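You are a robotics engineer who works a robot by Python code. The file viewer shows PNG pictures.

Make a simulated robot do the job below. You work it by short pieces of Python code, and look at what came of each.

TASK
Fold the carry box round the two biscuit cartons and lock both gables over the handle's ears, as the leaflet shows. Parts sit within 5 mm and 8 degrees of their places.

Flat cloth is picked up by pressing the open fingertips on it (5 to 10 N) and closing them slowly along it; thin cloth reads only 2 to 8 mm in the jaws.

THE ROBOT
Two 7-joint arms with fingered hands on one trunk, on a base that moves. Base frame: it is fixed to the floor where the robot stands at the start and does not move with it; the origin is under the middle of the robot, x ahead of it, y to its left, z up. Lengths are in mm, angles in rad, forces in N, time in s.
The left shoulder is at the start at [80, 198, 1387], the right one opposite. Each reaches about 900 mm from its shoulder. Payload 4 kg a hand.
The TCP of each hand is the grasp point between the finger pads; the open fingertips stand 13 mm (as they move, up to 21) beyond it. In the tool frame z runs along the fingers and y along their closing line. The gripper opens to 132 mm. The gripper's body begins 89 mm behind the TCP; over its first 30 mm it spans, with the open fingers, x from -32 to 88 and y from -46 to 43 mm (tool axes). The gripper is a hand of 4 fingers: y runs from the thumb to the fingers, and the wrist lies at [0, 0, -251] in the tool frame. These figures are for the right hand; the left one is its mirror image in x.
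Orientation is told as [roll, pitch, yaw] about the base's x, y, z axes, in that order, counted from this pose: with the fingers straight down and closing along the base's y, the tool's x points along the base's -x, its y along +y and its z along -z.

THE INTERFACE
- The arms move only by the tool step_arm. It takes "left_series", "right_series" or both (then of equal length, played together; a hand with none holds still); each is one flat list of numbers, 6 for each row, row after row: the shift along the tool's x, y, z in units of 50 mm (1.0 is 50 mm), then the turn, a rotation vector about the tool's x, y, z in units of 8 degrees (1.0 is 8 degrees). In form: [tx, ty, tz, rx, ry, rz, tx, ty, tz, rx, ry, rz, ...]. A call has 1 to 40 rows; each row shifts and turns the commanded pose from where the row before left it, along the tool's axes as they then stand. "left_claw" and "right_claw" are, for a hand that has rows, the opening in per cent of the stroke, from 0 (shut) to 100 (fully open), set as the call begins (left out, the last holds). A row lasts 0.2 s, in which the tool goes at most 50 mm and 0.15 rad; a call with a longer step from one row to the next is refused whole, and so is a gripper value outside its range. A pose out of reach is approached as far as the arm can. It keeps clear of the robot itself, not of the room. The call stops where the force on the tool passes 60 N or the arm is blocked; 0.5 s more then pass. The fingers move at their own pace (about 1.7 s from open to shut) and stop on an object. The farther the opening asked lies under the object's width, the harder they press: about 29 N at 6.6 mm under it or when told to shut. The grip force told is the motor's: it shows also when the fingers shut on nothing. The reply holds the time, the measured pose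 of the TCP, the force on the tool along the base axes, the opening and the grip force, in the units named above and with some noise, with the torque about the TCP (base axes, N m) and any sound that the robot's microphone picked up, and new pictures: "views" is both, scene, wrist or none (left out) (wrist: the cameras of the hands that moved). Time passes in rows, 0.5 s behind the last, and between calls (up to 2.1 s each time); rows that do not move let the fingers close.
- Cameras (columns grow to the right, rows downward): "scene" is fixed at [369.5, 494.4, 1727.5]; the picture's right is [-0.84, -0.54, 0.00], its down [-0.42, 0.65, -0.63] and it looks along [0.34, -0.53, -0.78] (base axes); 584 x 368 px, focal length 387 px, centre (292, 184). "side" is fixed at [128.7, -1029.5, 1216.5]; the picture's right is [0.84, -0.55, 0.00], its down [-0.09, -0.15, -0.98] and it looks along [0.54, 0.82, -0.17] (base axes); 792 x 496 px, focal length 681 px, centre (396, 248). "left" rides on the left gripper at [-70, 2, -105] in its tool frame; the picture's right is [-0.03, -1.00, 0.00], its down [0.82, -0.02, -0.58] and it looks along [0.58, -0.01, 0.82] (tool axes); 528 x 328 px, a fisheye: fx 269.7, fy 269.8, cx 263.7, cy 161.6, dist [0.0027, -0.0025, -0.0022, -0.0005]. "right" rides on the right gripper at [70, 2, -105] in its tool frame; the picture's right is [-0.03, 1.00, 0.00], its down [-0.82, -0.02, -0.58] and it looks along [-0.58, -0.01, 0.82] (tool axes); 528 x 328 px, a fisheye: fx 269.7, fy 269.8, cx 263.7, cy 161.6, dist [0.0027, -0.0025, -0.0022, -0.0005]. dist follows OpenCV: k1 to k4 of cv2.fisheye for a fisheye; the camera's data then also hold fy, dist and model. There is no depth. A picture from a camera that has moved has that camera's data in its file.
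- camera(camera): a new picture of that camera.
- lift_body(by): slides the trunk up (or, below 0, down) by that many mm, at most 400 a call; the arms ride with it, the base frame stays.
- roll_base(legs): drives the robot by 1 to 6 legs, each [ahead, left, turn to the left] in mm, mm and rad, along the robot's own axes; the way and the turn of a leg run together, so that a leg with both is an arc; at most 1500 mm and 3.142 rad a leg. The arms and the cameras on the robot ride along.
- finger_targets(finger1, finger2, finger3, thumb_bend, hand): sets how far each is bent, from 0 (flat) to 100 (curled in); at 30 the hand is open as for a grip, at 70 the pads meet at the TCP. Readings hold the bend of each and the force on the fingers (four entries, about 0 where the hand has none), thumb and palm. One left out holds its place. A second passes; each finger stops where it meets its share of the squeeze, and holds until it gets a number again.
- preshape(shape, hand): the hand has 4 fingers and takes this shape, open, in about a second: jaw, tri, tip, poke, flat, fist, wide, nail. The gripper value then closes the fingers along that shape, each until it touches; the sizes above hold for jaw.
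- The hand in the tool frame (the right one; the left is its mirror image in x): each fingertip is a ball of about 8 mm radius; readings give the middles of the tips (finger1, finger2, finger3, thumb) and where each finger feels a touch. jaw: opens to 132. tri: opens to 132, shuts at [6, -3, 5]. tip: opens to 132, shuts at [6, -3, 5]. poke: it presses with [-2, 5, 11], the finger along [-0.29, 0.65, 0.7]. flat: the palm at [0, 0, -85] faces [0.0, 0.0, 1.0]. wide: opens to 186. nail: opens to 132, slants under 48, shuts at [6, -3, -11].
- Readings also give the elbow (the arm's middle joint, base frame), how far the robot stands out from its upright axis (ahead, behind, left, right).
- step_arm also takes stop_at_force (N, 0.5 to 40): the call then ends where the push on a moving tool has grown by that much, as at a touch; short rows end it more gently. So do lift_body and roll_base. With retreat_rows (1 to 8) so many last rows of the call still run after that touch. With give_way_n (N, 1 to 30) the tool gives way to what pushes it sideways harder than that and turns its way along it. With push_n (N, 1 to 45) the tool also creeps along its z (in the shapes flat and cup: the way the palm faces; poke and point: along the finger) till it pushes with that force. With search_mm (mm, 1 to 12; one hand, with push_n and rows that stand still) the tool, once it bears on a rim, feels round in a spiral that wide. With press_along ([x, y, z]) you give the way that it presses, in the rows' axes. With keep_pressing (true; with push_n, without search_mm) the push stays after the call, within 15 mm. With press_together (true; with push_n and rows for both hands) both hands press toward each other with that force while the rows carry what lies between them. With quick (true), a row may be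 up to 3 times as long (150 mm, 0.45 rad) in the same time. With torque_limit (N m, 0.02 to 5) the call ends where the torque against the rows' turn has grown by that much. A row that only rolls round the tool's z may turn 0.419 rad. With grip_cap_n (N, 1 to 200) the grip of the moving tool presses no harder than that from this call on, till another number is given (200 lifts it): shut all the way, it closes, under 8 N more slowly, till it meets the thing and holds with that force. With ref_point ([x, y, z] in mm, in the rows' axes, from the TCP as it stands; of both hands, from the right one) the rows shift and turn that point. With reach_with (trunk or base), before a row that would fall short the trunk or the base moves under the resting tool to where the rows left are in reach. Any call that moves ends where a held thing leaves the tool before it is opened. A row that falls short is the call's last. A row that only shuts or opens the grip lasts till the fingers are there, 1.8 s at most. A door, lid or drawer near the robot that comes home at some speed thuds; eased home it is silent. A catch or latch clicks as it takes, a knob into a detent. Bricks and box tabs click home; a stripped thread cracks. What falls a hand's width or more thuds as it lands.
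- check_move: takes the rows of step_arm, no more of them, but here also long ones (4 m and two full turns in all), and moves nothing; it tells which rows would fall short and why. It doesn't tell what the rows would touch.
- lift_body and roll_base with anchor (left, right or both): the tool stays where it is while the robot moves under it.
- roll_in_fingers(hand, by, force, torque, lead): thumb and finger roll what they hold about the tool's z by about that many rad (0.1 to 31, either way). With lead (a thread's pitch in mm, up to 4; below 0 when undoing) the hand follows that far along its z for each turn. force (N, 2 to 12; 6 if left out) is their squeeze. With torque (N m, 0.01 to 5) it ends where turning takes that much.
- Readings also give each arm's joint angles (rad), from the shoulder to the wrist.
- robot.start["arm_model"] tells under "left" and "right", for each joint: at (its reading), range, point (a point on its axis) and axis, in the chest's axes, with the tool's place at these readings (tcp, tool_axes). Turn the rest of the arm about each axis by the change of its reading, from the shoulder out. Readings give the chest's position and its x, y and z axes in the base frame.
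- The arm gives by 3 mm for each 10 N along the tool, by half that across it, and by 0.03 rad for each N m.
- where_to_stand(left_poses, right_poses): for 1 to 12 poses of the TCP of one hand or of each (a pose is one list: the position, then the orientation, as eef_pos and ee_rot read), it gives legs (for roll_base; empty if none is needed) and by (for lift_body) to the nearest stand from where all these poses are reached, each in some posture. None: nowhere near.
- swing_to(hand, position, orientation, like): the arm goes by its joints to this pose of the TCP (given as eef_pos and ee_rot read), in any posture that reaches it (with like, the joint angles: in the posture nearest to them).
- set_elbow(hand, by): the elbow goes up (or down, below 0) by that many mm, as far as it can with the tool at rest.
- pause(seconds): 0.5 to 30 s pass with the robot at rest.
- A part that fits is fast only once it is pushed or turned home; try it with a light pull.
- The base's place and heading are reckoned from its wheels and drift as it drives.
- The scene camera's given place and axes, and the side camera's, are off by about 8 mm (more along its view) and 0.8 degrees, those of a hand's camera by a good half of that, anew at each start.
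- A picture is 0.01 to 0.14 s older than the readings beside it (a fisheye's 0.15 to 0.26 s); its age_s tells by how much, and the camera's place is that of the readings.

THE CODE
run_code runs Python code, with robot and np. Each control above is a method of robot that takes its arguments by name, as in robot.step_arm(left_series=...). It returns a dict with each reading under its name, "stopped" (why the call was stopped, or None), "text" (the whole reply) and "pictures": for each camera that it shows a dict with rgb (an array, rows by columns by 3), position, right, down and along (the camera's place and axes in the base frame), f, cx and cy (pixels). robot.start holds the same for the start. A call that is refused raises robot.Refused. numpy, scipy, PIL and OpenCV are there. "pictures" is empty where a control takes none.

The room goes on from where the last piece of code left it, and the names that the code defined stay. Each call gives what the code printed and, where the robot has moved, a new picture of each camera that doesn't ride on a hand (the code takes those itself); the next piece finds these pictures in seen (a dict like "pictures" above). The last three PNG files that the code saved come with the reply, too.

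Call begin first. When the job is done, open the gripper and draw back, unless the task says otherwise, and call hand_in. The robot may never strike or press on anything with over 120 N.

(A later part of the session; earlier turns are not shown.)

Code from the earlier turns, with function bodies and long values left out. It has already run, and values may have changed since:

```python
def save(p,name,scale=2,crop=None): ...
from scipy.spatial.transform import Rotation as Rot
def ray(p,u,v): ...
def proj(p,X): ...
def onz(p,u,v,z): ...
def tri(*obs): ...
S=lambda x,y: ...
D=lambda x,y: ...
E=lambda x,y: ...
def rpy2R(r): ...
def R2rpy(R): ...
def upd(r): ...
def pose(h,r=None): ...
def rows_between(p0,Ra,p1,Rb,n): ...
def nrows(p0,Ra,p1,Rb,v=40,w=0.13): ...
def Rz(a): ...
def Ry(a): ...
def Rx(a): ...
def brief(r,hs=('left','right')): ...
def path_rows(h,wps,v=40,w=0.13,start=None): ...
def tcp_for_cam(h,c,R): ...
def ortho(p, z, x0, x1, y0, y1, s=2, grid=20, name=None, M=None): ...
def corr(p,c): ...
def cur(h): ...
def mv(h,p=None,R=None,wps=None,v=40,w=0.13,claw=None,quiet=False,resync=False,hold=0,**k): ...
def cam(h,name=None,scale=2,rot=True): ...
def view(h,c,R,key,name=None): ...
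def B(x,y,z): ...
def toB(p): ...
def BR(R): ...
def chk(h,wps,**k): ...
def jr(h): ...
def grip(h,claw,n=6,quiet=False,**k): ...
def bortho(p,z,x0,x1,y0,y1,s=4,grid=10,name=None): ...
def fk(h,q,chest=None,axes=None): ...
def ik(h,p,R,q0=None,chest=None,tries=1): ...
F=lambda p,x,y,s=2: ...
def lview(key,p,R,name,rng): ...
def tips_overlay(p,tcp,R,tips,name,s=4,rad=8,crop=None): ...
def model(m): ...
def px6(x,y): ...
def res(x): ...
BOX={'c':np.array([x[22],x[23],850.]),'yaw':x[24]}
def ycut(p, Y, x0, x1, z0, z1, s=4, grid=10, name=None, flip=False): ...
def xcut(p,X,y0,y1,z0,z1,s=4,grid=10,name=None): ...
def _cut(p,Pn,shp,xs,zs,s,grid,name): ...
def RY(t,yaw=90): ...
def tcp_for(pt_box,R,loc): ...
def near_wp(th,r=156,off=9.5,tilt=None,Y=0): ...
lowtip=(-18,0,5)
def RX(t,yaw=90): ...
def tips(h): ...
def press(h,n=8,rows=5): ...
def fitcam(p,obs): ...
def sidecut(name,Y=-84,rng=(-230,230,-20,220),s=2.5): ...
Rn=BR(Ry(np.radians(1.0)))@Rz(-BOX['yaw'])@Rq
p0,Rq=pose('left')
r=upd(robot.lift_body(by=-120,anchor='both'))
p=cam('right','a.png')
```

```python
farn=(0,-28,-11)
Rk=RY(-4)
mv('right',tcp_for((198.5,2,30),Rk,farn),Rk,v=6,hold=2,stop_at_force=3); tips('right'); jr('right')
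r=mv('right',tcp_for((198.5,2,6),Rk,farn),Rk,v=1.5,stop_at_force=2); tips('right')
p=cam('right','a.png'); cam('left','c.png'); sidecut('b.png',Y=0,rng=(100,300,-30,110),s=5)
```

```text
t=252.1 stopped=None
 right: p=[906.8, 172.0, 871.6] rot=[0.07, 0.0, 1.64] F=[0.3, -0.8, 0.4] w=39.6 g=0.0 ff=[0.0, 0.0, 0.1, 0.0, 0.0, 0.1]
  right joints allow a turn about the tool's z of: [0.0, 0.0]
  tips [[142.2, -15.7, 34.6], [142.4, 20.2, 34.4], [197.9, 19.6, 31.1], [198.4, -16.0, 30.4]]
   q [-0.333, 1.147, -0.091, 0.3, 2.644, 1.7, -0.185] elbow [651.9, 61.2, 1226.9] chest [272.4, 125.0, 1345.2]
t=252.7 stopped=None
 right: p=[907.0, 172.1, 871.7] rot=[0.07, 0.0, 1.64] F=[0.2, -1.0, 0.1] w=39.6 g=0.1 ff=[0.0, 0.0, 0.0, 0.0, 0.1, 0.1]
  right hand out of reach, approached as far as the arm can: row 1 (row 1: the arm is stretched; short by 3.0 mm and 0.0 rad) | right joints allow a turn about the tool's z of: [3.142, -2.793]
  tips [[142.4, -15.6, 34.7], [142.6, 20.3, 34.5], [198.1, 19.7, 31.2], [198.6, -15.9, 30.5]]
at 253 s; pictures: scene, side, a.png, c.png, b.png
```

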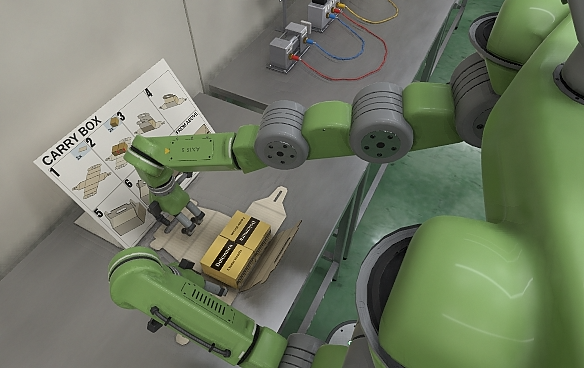

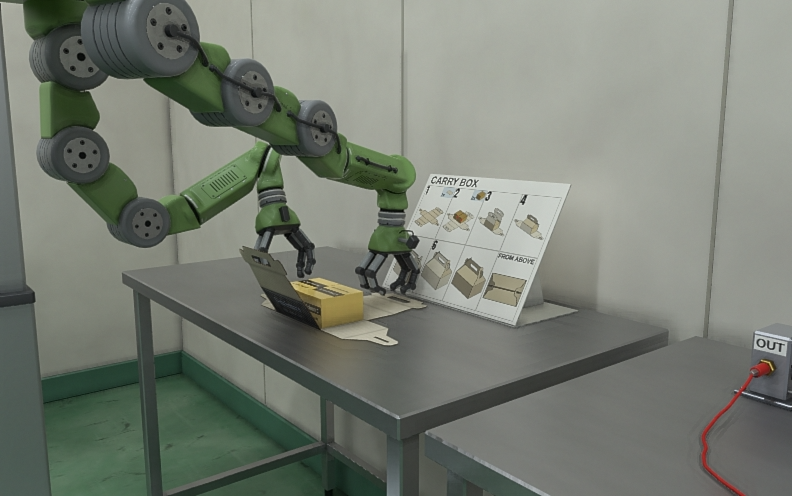

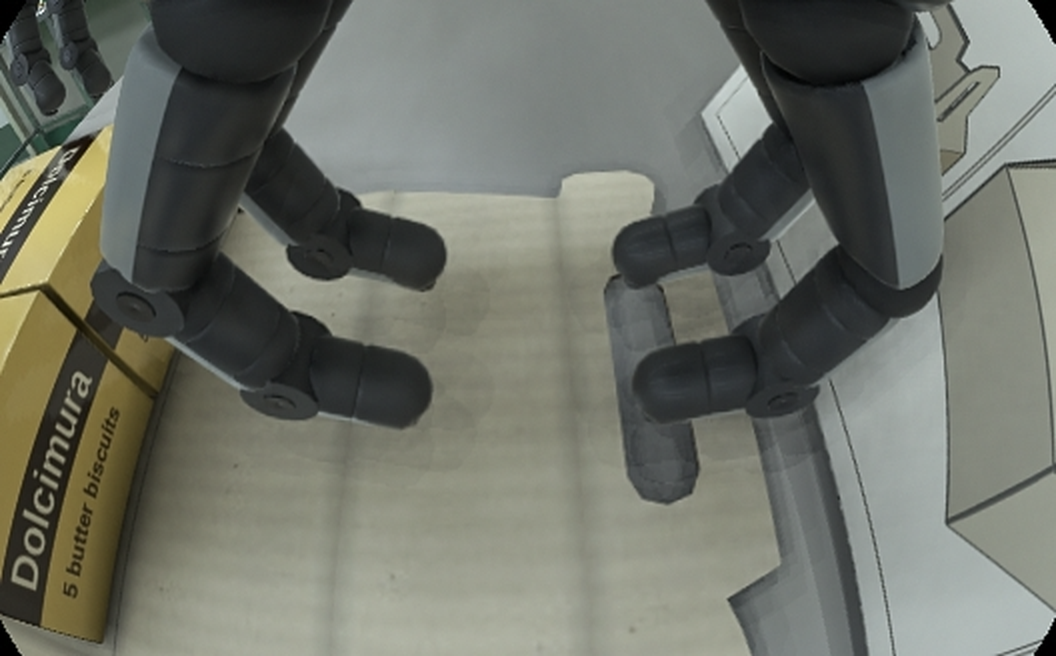

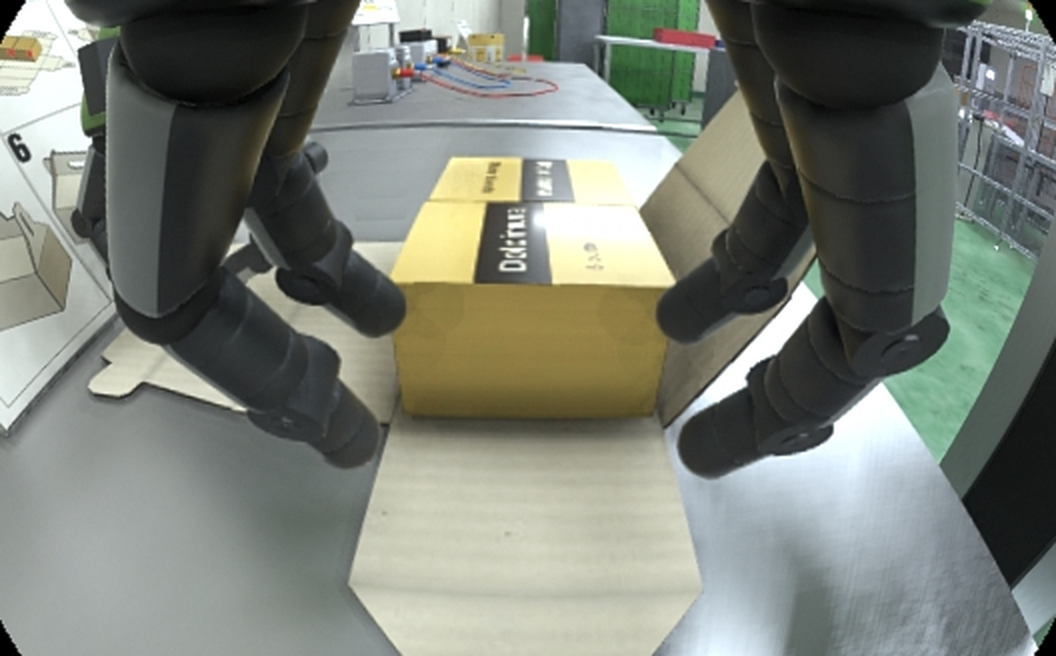

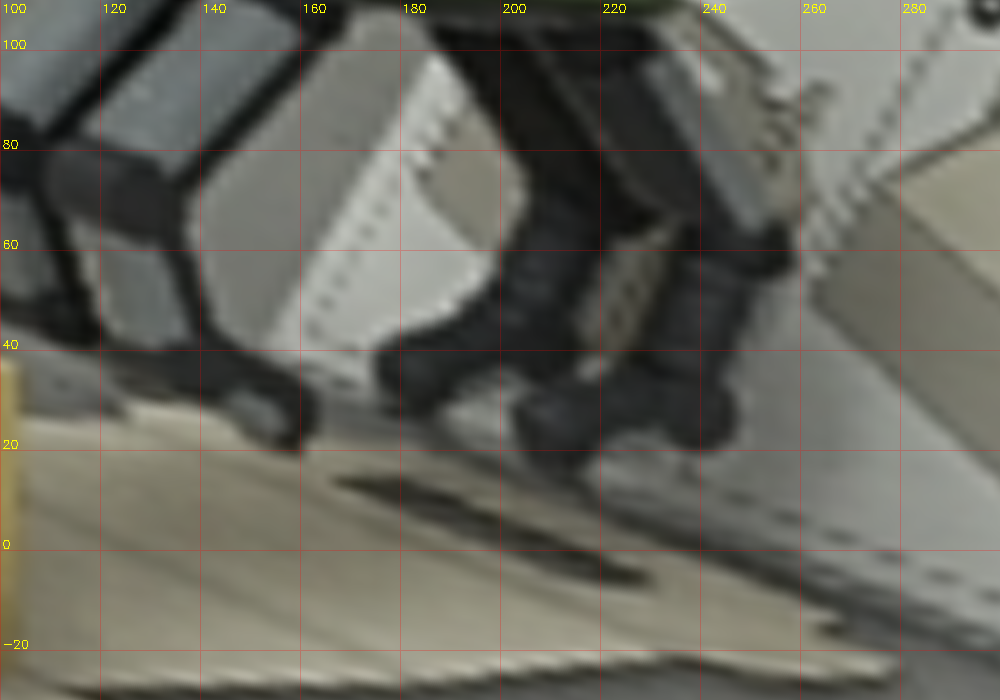

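```python
mv('right',tcp_for((190,2,100),Rk,farn),Rk,v=8,hold=1); jr('right')
mv('left',tcp_for((90,230,100),RX(30),lowtip),RX(30),v=12,w=0.06,hold=1); jr('left')
r=upd(robot.lift_body(by=-55)); CMD={'left':None,'right':None}; brief(r); jr('right'); jr('left'); tips('left'); tips('right')
chk('right',[(tcp_for((198.5,2,6),Rk,farn),Rk)])
```

```text
t=255.7 stopped=None
 right: p=[895.1, 169.9, 940.2] rot=[0.07, -0.003, 1.645] F=[0.5, 0.8, 0.1] w=39.6 g=0.0 ff=[0.0, 0.0, 0.1, 0.0, 0.1, 0.0]
  right joints allow a turn about the tool's z of: [3.491, -2.618]
   q [-0.337, 0.843, 0.211, 0.688, 2.351, 2.265, -0.48] elbow [627.7, 45.7, 1177.8] chest [271.3, 126.2, 1340.3]
t=258.8 stopped=None
 left: p=[812.8, 380.6, 962.9] rot=[-0.003, 0.522, 1.646] F=[-0.2, 0.2, 1.1] w=65.8 g=0.1 ff=[0.1, 0.0, 0.0, 0.0, 0.0, 0.0]
  left joints allow a turn about the tool's z of: [1.92, -4.189]
   q [0.291, 0.3, 0.571, 1.084, 2.485, 2.782, -1.274] elbow [522.3, 397.6, 1101.8] chest [272.3, 125.4, 1343.7]
t=260.2 stopped=None
 left: p=[811.2, 380.2, 908.2] rot=[-0.003, 0.522, 1.646] F=[-0.7, -0.2, -0.5] w=65.8 g=0.0 ff=[0.0, 0.1, 0.1, 0.1, 0.0, 0.0]
 right: p=[896.3, 170.8, 887.2] rot=[0.07, -0.003, 1.645] F=[-0.5, 0.4, -0.4] w=39.6 g=0.1 ff=[0.0, 0.0, 0.0, 0.0, 0.0, 0.0]
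   q [-0.337, 0.866, 0.143, 0.742, 2.342, 2.278, -0.489] elbow [627.8, 49.2, 1119.3] chest [271.7, 125.7, 1287.2]
   q [0.291, 0.293, 0.586, 1.073, 2.485, 2.782, -1.272] elbow [520.0, 399.3, 1049.8] chest [271.7, 125.7, 1287.2]
  tips [[48.2, 229.2, 44.2], [50.0, 198.0, 61.7], [130.3, 197.9, 62.2], [131.0, 230.1, 44.3]]
  tips [[131.7, -16.3, 50.1], [131.8, 19.6, 50.0], [187.3, 19.3, 46.7], [187.9, -16.3, 46.0]]
every row is in reach
right fingertips at the last pose, as now bent (base frame): [[880.0, 151.0, 859.0], [877.0, 187.0, 859.0], [933.0, 192.0, 855.0], [936.0, 156.0, 855.0]]
at 260 s; pictures: scene, side
```

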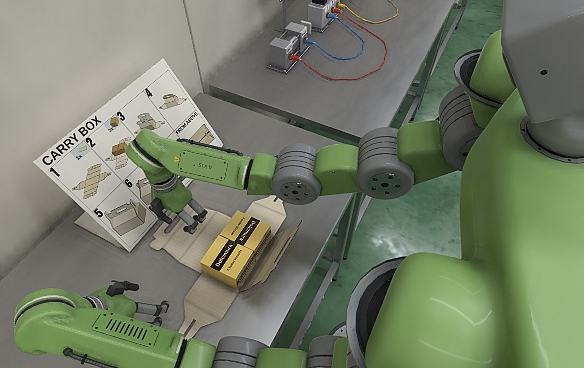

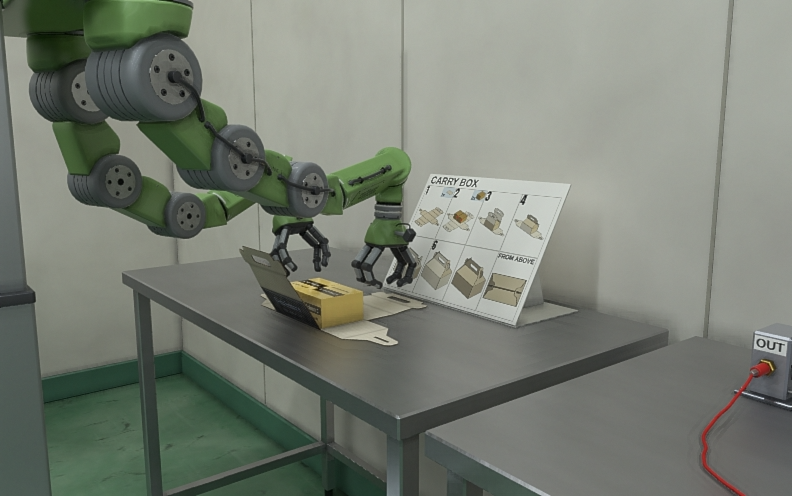

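```python
mv('left',B(135,130,50),RX(28),v=12,w=0.06,hold=1,claw=100); jr('left')
mv('right',tcp_for((199,2,25),Rk,farn),Rk,v=6,hold=2,stop_at_force=3); tips('right'); jr('right')
r=mv('right',tcp_for((199,2,6),Rk,farn),Rk,v=1.5,stop_at_force=2); tips('right')
p=cam('right','a.png'); p=cam('left','c.png'); ycut(p,20,110,260,-20,70,7,10,'b.png');
```

```text
t=262.9 stopped=None
 left: p=[862.5, 296.9, 899.3] rot=[0.003, 0.492, 1.649] F=[-0.6, -1.8, 0.2] w=131.5 g=0.1 ff=[0.0, 0.0, 0.1, 0.0, 0.1, 0.0]
  left joints allow a turn about the tool's z of: [2.094, -3.84]
   q [0.096, 0.475, 0.361, 1.086, 2.693, 2.484, -0.88] elbow [553.0, 364.6, 1052.6] chest [271.8, 125.5, 1287.3]
t=264.4 stopped=None
 right: p=[908.4, 170.5, 867.4] rot=[0.07, -0.004, 1.656] F=[0.0, -0.1, 0.4] w=39.6 g=0.0 ff=[0.1, 0.1, 0.0, 0.1, 0.0, 0.0]
  right joints allow a turn about the tool's z of: [3.316, -2.618]
  tips [[144.0, -17.8, 30.3], [143.6, 18.1, 30.2], [199.1, 18.4, 26.9], [200.1, -17.2, 26.1]]
   q [-0.33, 0.99, 0.016, 0.627, 2.452, 2.093, -0.394] elbow [642.6, 54.8, 1138.1] chest [271.8, 125.4, 1287.3]
t=267.5 stopped=stopped in row 13 (right hand): the force on the tool changed by as much as was asked; the commanded pose now lies on the row's line, as far along as the tool got
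 right: p=[907.6, 170.3, 848.7] rot=[0.069, -0.004, 1.656] F=[-0.2, 0.7, 1.1] w=39.9 g=0.1 ff=[0.1, 0.1, 0.2, 0.1, 0.9, 0.0]
  right joints allow a turn about the tool's z of: [3.316, -2.793] | stopped in row 13 (right hand): the force on the tool changed by as much as was asked; the commanded pose now lies on the row's line, as far along as the tool got | right_touch: [-, -, -, [18.3, -36.7, -4.1]]
  tips [[143.2, -18.0, 11.6], [142.8, 17.9, 11.5], [198.3, 18.3, 8.3], [199.3, -17.3, 7.5]]
at 268 s; pictures: scene, side, a.png, c.png, b.png
```

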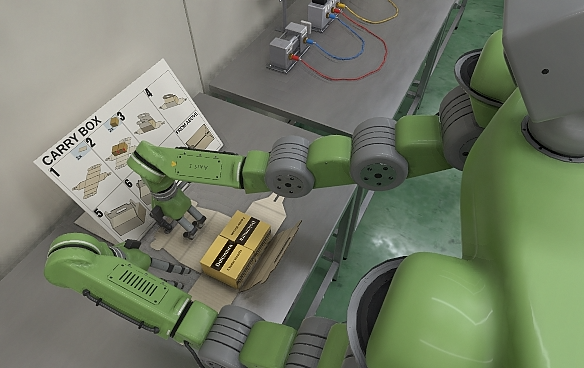

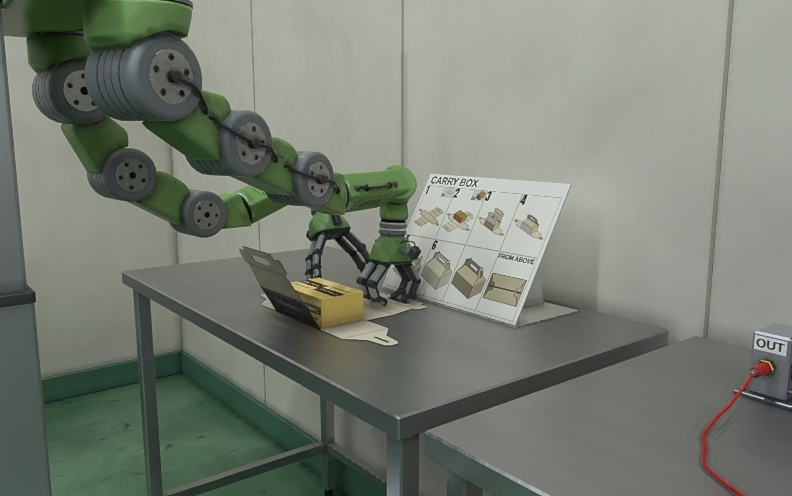

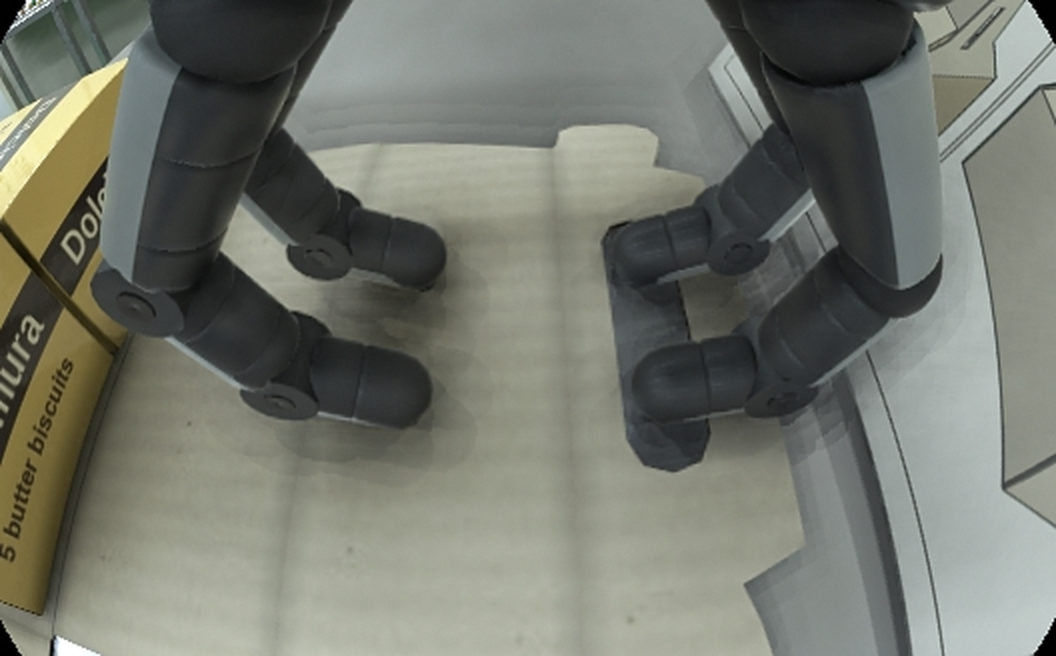

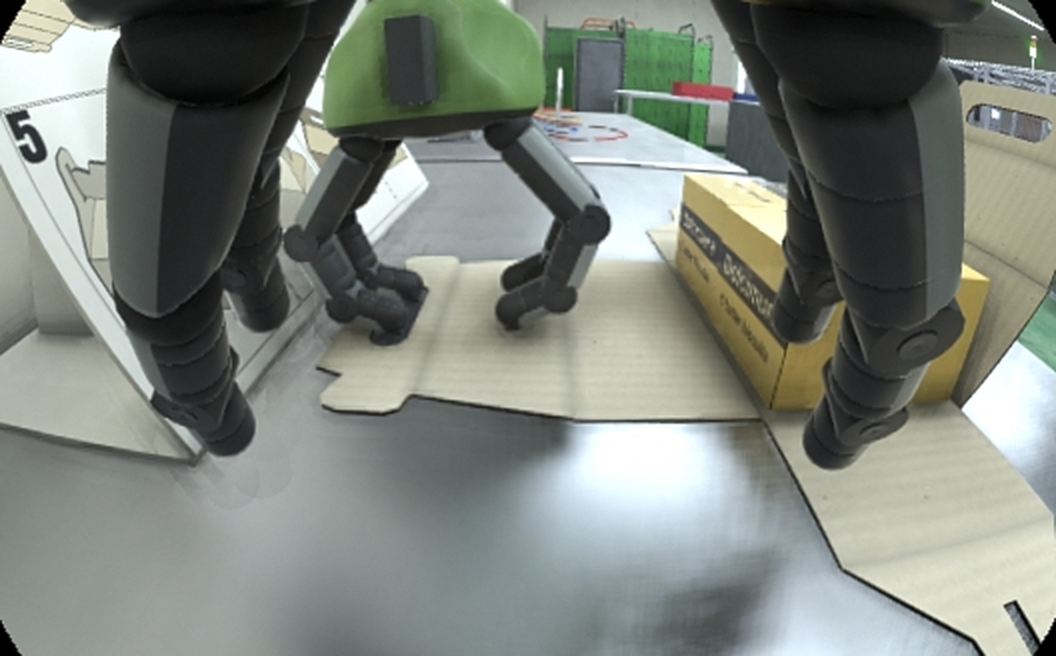

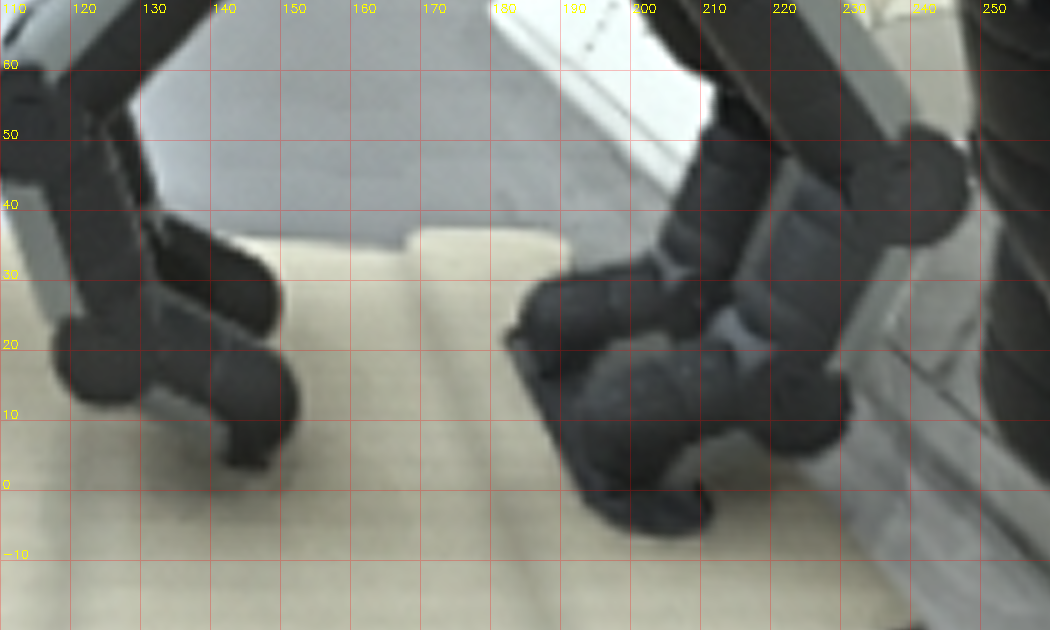

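```python
def dB(x,y,z): return Rz(BOX['yaw'])@np.array([x,y,z],float)
p0,Rq=pose('right')
r=mv('right',p0+dB(-14,0,-0.5),Rq,v=2,hold=3); tips('right')
p=cam('right','a.png'); p=cam('left','c.png'); ycut(p,20,110,260,-20,70,7,10,'b.png');
```

```text
t=269.8 stopped=None
 right: p=[893.6, 169.4, 850.0] rot=[0.069, -0.005, 1.656] F=[0.6, -0.4, 0.7] w=39.6 g=0.1 ff=[0.1, 0.0, 0.0, 0.1, 0.8, 0.0]
  right joints allow a turn about the tool's z of: [3.316, -2.618] | right_touch: [-, -, -, [14.7, -21.3, -2.7]]
  tips [[129.1, -17.8, 12.8], [128.8, 18.1, 12.8], [184.3, 18.4, 9.6], [185.3, -17.2, 8.8]]
at 270 s; pictures: scene, side, a.png, c.png, b.png
```

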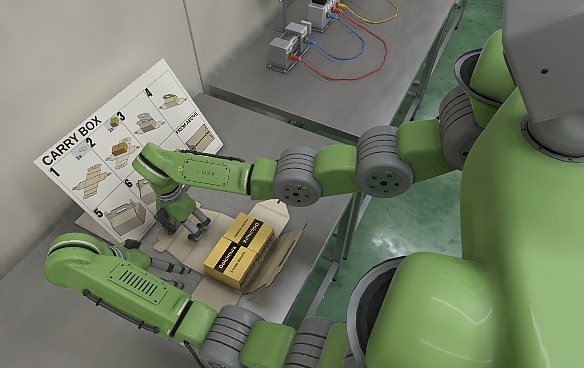

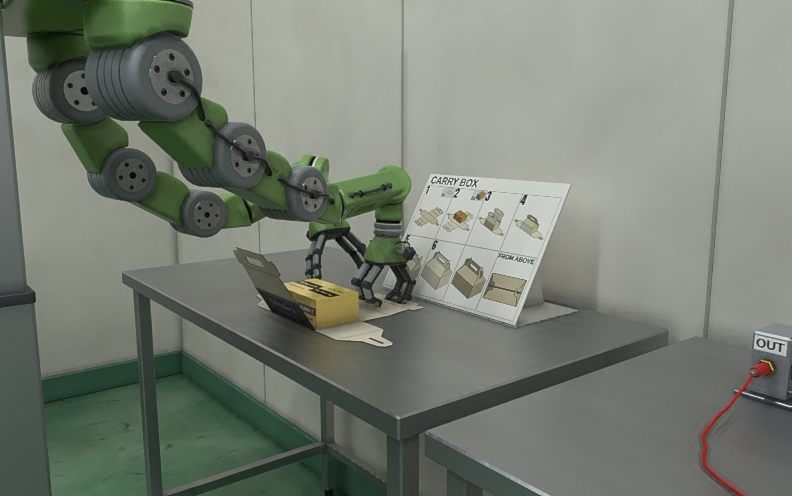

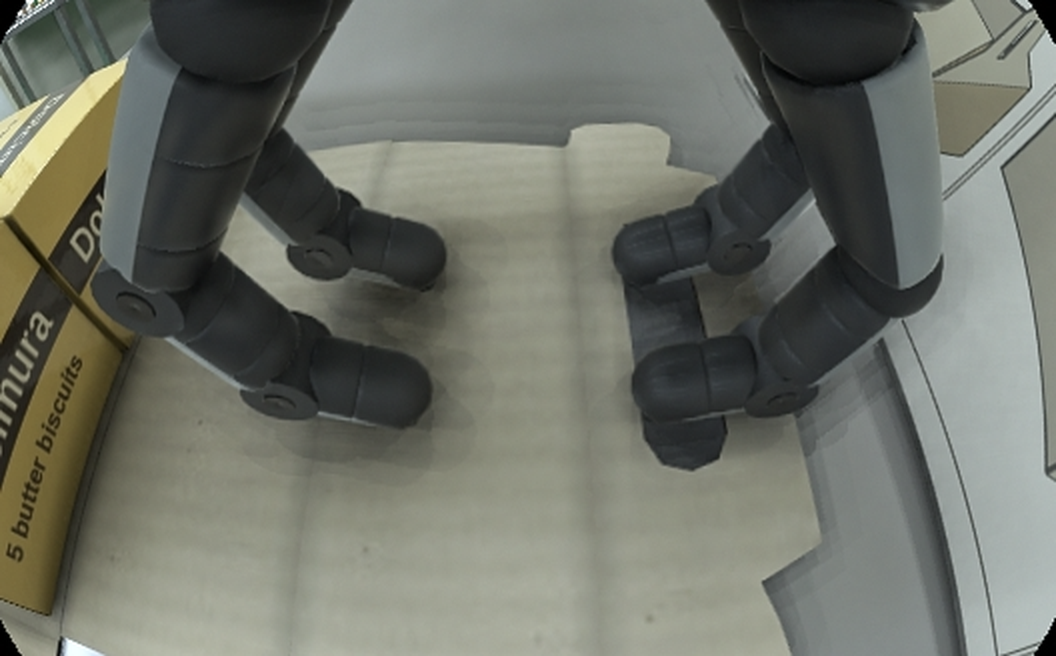

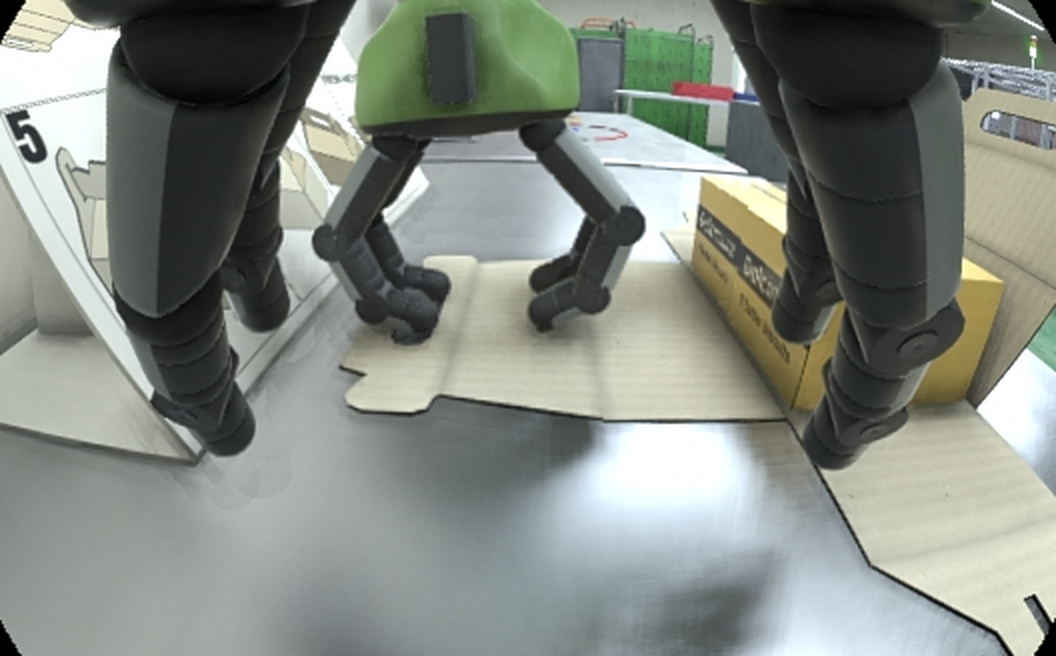

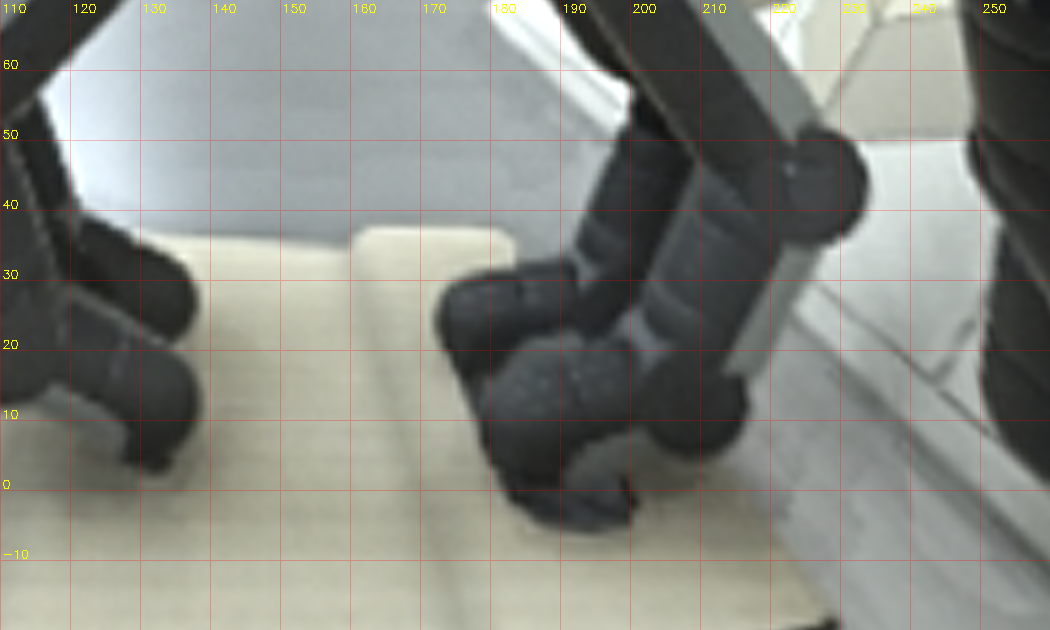

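```python
p0,Rq=cur('right')
r=mv('right',p0+dB(-35,0,0),Rq,v=3,hold=2); tips('right')
p0,Rq=cur('right')
mv('right',wps=[(p0+dB(2.5,0,0),Rq),(p0+dB(2.5,0,10),Rq)],v=2.5,quiet=True)
mv('right',B(120,-10,70),RY(0),v=8,hold=3,claw=100); jr('right')
p=cam('right','a.png'); bortho(p,2,0,230,-110,130,4,10,'b.png');
p=cam('left'); bortho(p,2,-30,230,-110,190,4,10,'c.png');
```

```text
t=272.7 stopped=None
 right: p=[858.6, 166.4, 849.4] rot=[0.069, -0.005, 1.656] F=[0.5, -0.2, 0.8] w=39.8 g=0.1 ff=[0.1, 0.0, 0.0, 0.0, 0.9, 0.1]
  right joints allow a turn about the tool's z of: [3.491, -2.618] | right_touch: [-, -, -, [16.1, -26.2, -4.0]]
  tips [[94.0, -18.2, 12.2], [93.7, 17.7, 12.2], [149.2, 18.1, 9.0], [150.1, -17.5, 8.2]]
t=276.6 stopped=None
 right: p=[857.4, 156.9, 921.4] rot=[0.002, 0.005, 1.648] F=[-1.1, 0.2, 0.7] w=131.7 g=0.0 ff=[0.0, 0.0, 0.0, 0.0, 0.0, 0.0]
  right joints allow a turn about the tool's z of: [3.84, -2.618]
   q [-0.356, 0.538, 0.473, 0.972, 2.056, 2.62, -0.731] elbow [586.4, 36.0, 1083.3] chest [271.7, 125.3, 1287.3]
at 277 s; pictures: scene, side, a.png, b.png, c.png
```

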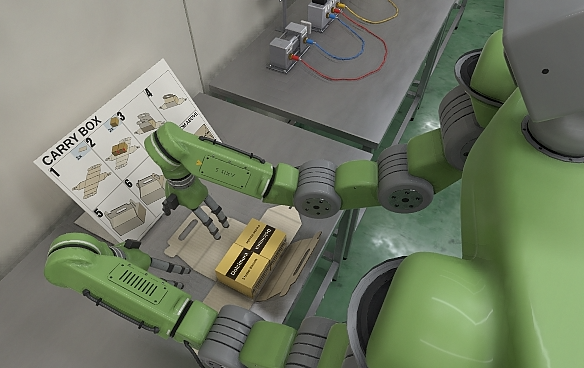

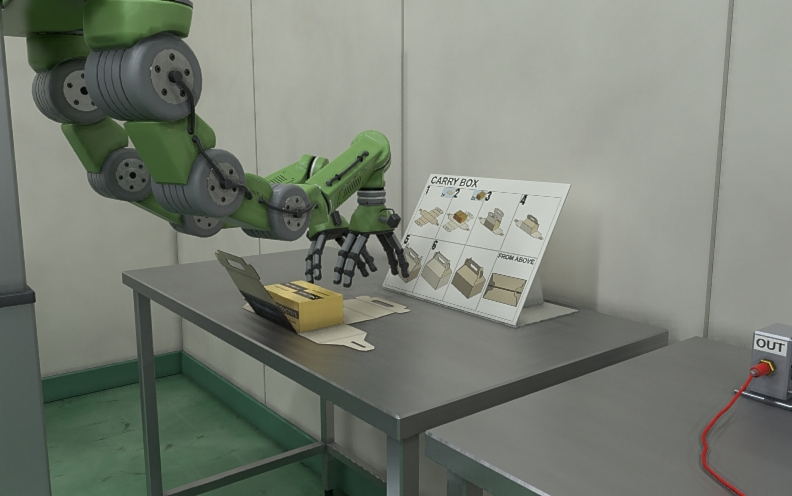

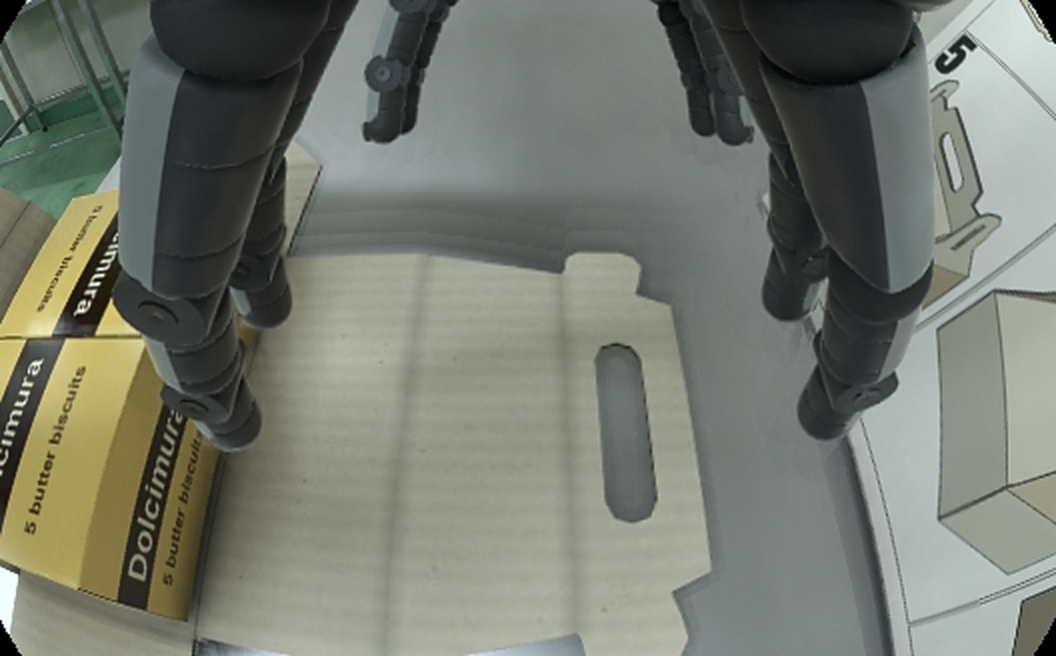

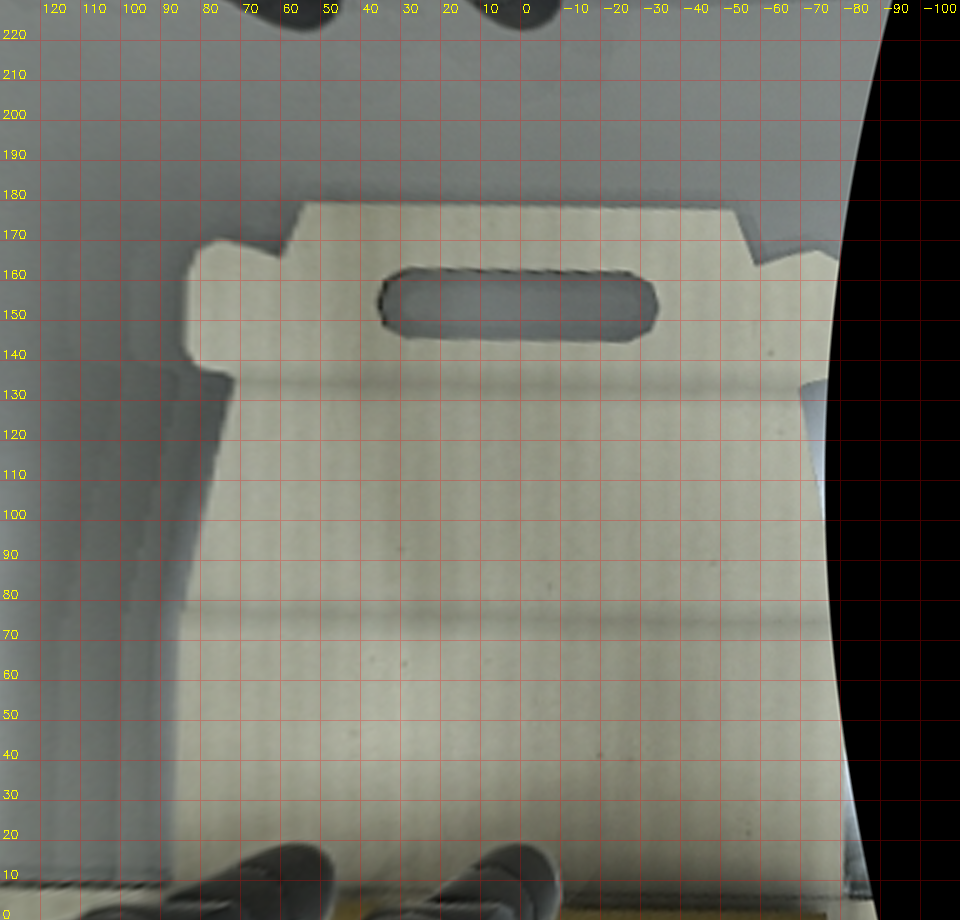

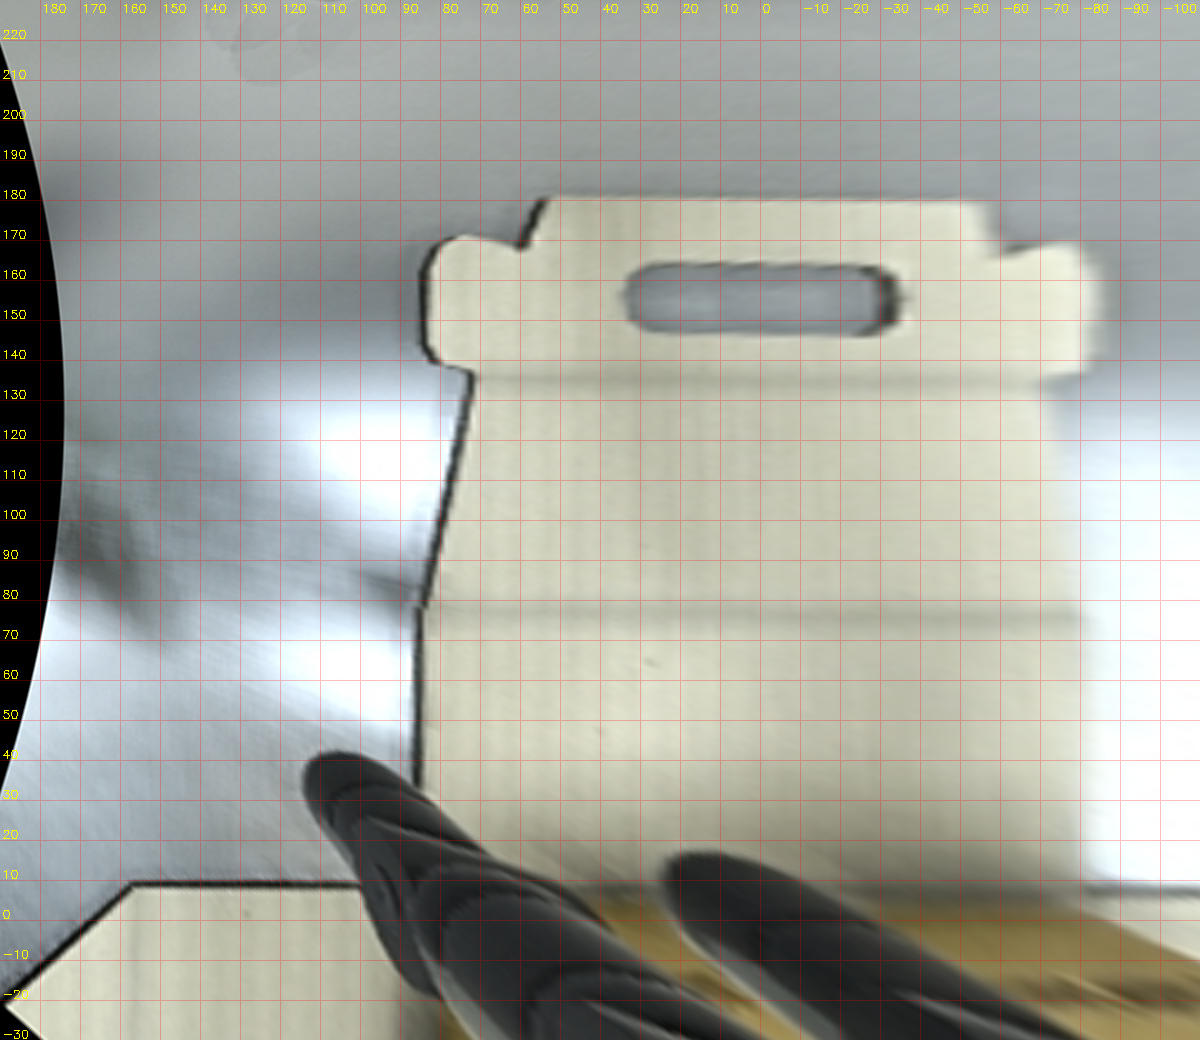

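```python
Rk=Rz(-0.016)@RY(0)
mv('right',B(171,0.5,20),Rk,v=8,hold=2,claw=16); tips('right'); jr('right')
r=mv('right',B(171,0.5,-5),Rk,v=1.5,stop_at_force=2); tips('right')
p=cam('right','a.png'); p=cam('left','c.png'); ycut(p,20,100,250,-20,70,7,10,'b.png');
```

```text
t=279.3 stopped=None
 right: p=[908.4, 171.6, 870.0] rot=[-0.004, 0.002, 1.63] F=[0.7, -0.3, 0.5] w=19.9 g=0.0 ff=[0.0, 0.1, 0.0, 0.1, 0.0, 0.0]
  right joints allow a turn about the tool's z of: [3.316, -2.618]
  tips [[154.6, -16.7, 31.5], [155.0, 19.5, 31.6], [188.7, 19.2, 32.3], [190.1, -16.6, 31.8]]
   q [-0.342, 0.855, 0.099, 0.78, 2.396, 2.145, -0.387] elbow [623.7, 47.8, 1109.4] chest [271.7, 125.3, 1287.3]
t=283.0 stopped=None
 right: p=[909.4, 169.4, 846.2] rot=[-0.004, 0.002, 1.63] F=[0.0, -0.6, 1.6] w=20.4 g=0.0 ff=[0.3, 0.8, 0.0, 0.0, 0.7, 0.1]
  right joints allow a turn about the tool's z of: [3.316, -2.793] | right_touch: [[17.9, 19.7, -4.2], [-17.9, 19.7, -4.4], -, [17.9, -17.7, -3.0]]
  tips [[153.7, -19.0, 7.7], [154.6, 17.0, 7.6], [190.4, 17.2, 6.6], [190.9, -18.9, 8.0]]
at 283 s; pictures: scene, side, a.png, c.png, b.png
```

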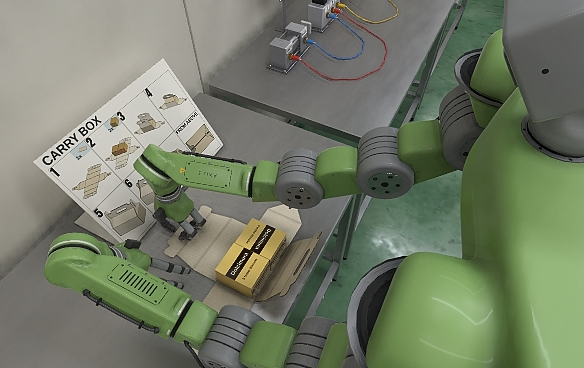

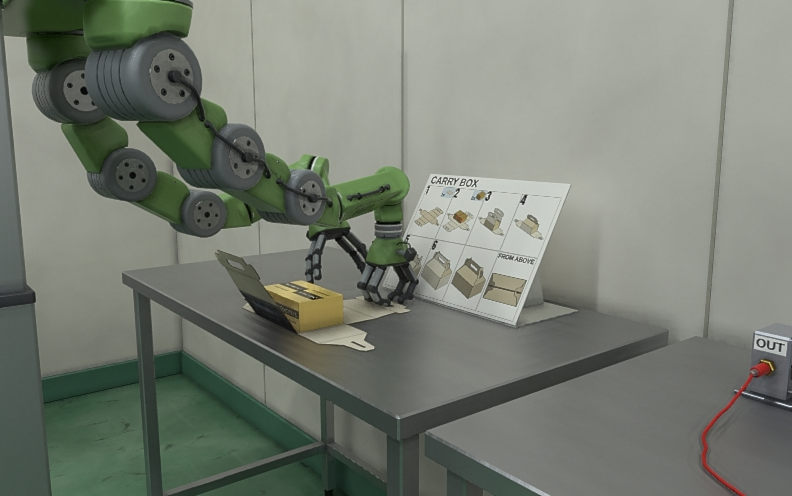

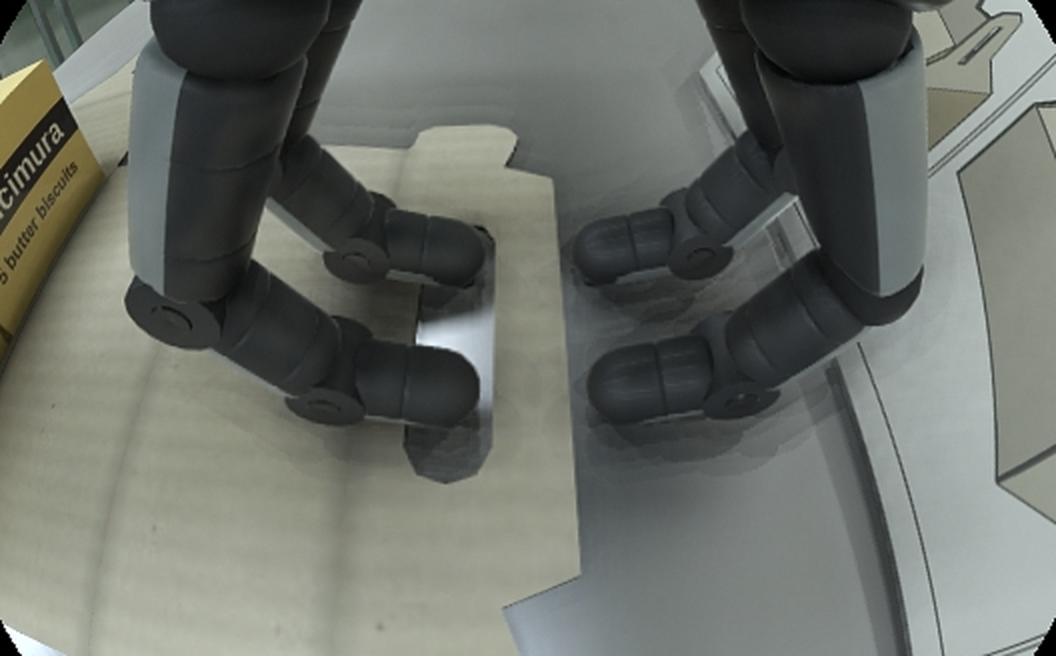

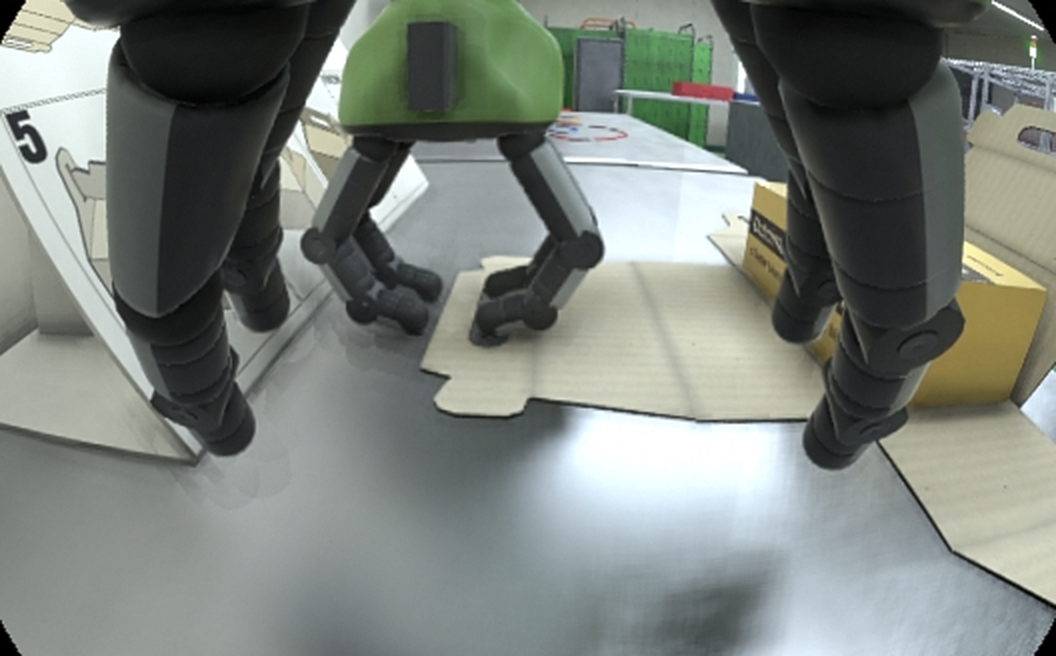

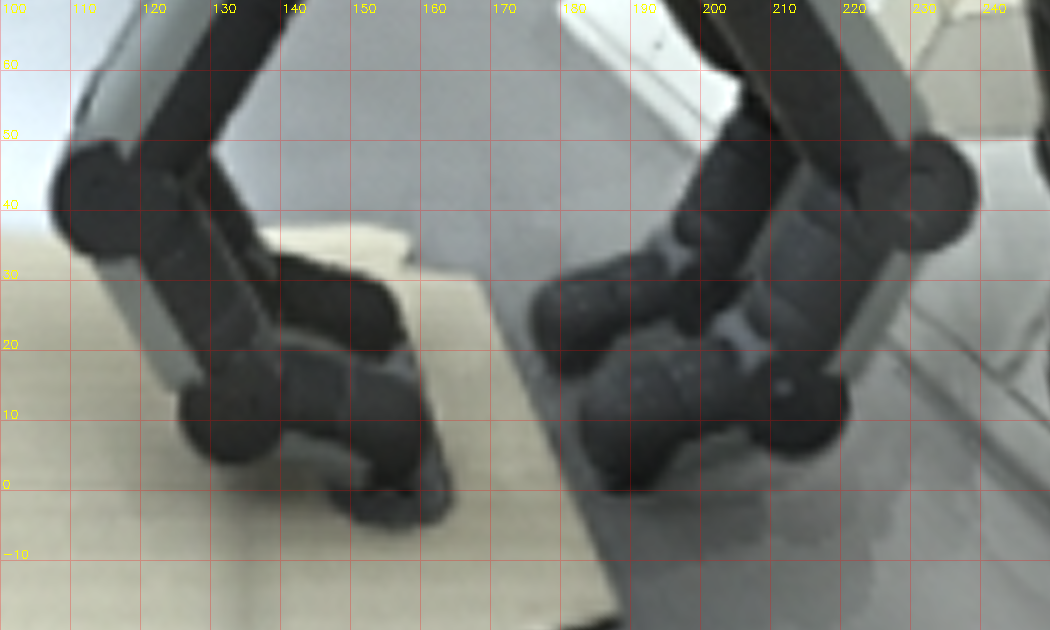

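```python
r=upd(robot.step_arm(right_series=[0.]*6*4,push_n=3)); brief(r,('right',))
r=upd(robot.step_arm(right_series=[0.]*6*8,right_claw=0,grip_cap_n=5,push_n=3)); CMD['right']=None; brief(r,('right',)); tips('right')
p=cam('left'); ycut(p,20,100,250,-20,70,7,10,'a.png');
p0,Rq=pose('right')
def about(p,R,c,axis,ang):
    M=Rot.from_rotvec(np.array(axis)*ang).as_matrix(); return c+M@(p-c),M@R
Yax=Rz(-0.016)@dB(0,1,0); hingeF=B(7,3,1)
nail0=(p0,Rq)
mv('right',wps=[about(p0,Rq,hingeF,Yax,-np.radians(a)) for a in (2,4,6)],v=4,hold=2); tips('right')
p=cam('left','c.png'); ycut(p,20,100,250,-20,70,7,10,'b.png');
```

```text
t=284.0 stopped=None
 right: p=[909.8, 169.4, 846.5] rot=[-0.004, 0.002, 1.63] F=[0.3, -0.1, 2.3] w=21.1 g=0.0 ff=[0.9, 1.0, 0.1, 0.0, 1.3, 0.1]
  right joints allow a turn about the tool's z of: [3.316, -2.793] | right_touch: [[18.4, 17.4, -3.3], [-18.7, 16.8, -2.8], -, [17.6, -16.0, -3.1]]
t=285.8 stopped=None
 right: p=[909.1, 169.5, 846.5] rot=[-0.003, 0.0, 1.628] F=[-0.3, 0.0, 2.5] w=10.5 g=5.2 ff=[4.7, 4.8, 6.2, 0.0, 2.6, 0.0]
  right joints allow a turn about the tool's z of: [3.316, -2.793] | right_touch: [[17.1, 8.6, -3.7], [-19.2, 9.4, -3.7], [-17.3, -9.3, -3.9], [19.6, -7.7, -3.7]]
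  tips [[158.3, -18.2, 7.5], [158.8, 17.5, 7.2], [185.5, 16.8, 7.1], [184.2, -18.6, 7.4]]
t=287.5 stopped=None
 right: p=[908.3, 170.6, 864.2] rot=[-0.108, 0.002, 1.629] F=[-0.1, 0.9, -0.4] w=10.4 g=4.9 ff=[3.2, 3.8, 5.2, 0.0, 2.6, 0.0]
  right joints allow a turn about the tool's z of: [3.316, -2.618] | right_touch: [[16.9, 7.2, -3.9], [-20.0, 8.4, -4.1], [-17.4, -8.1, -3.8], [20.4, -7.5, -3.8]]
  tips [[156.6, -17.0, 23.7], [157.0, 18.6, 23.4], [183.6, 18.0, 26.1], [182.3, -17.4, 26.4]]
at 288 s; pictures: scene, side, a.png, c.png, b.png
```

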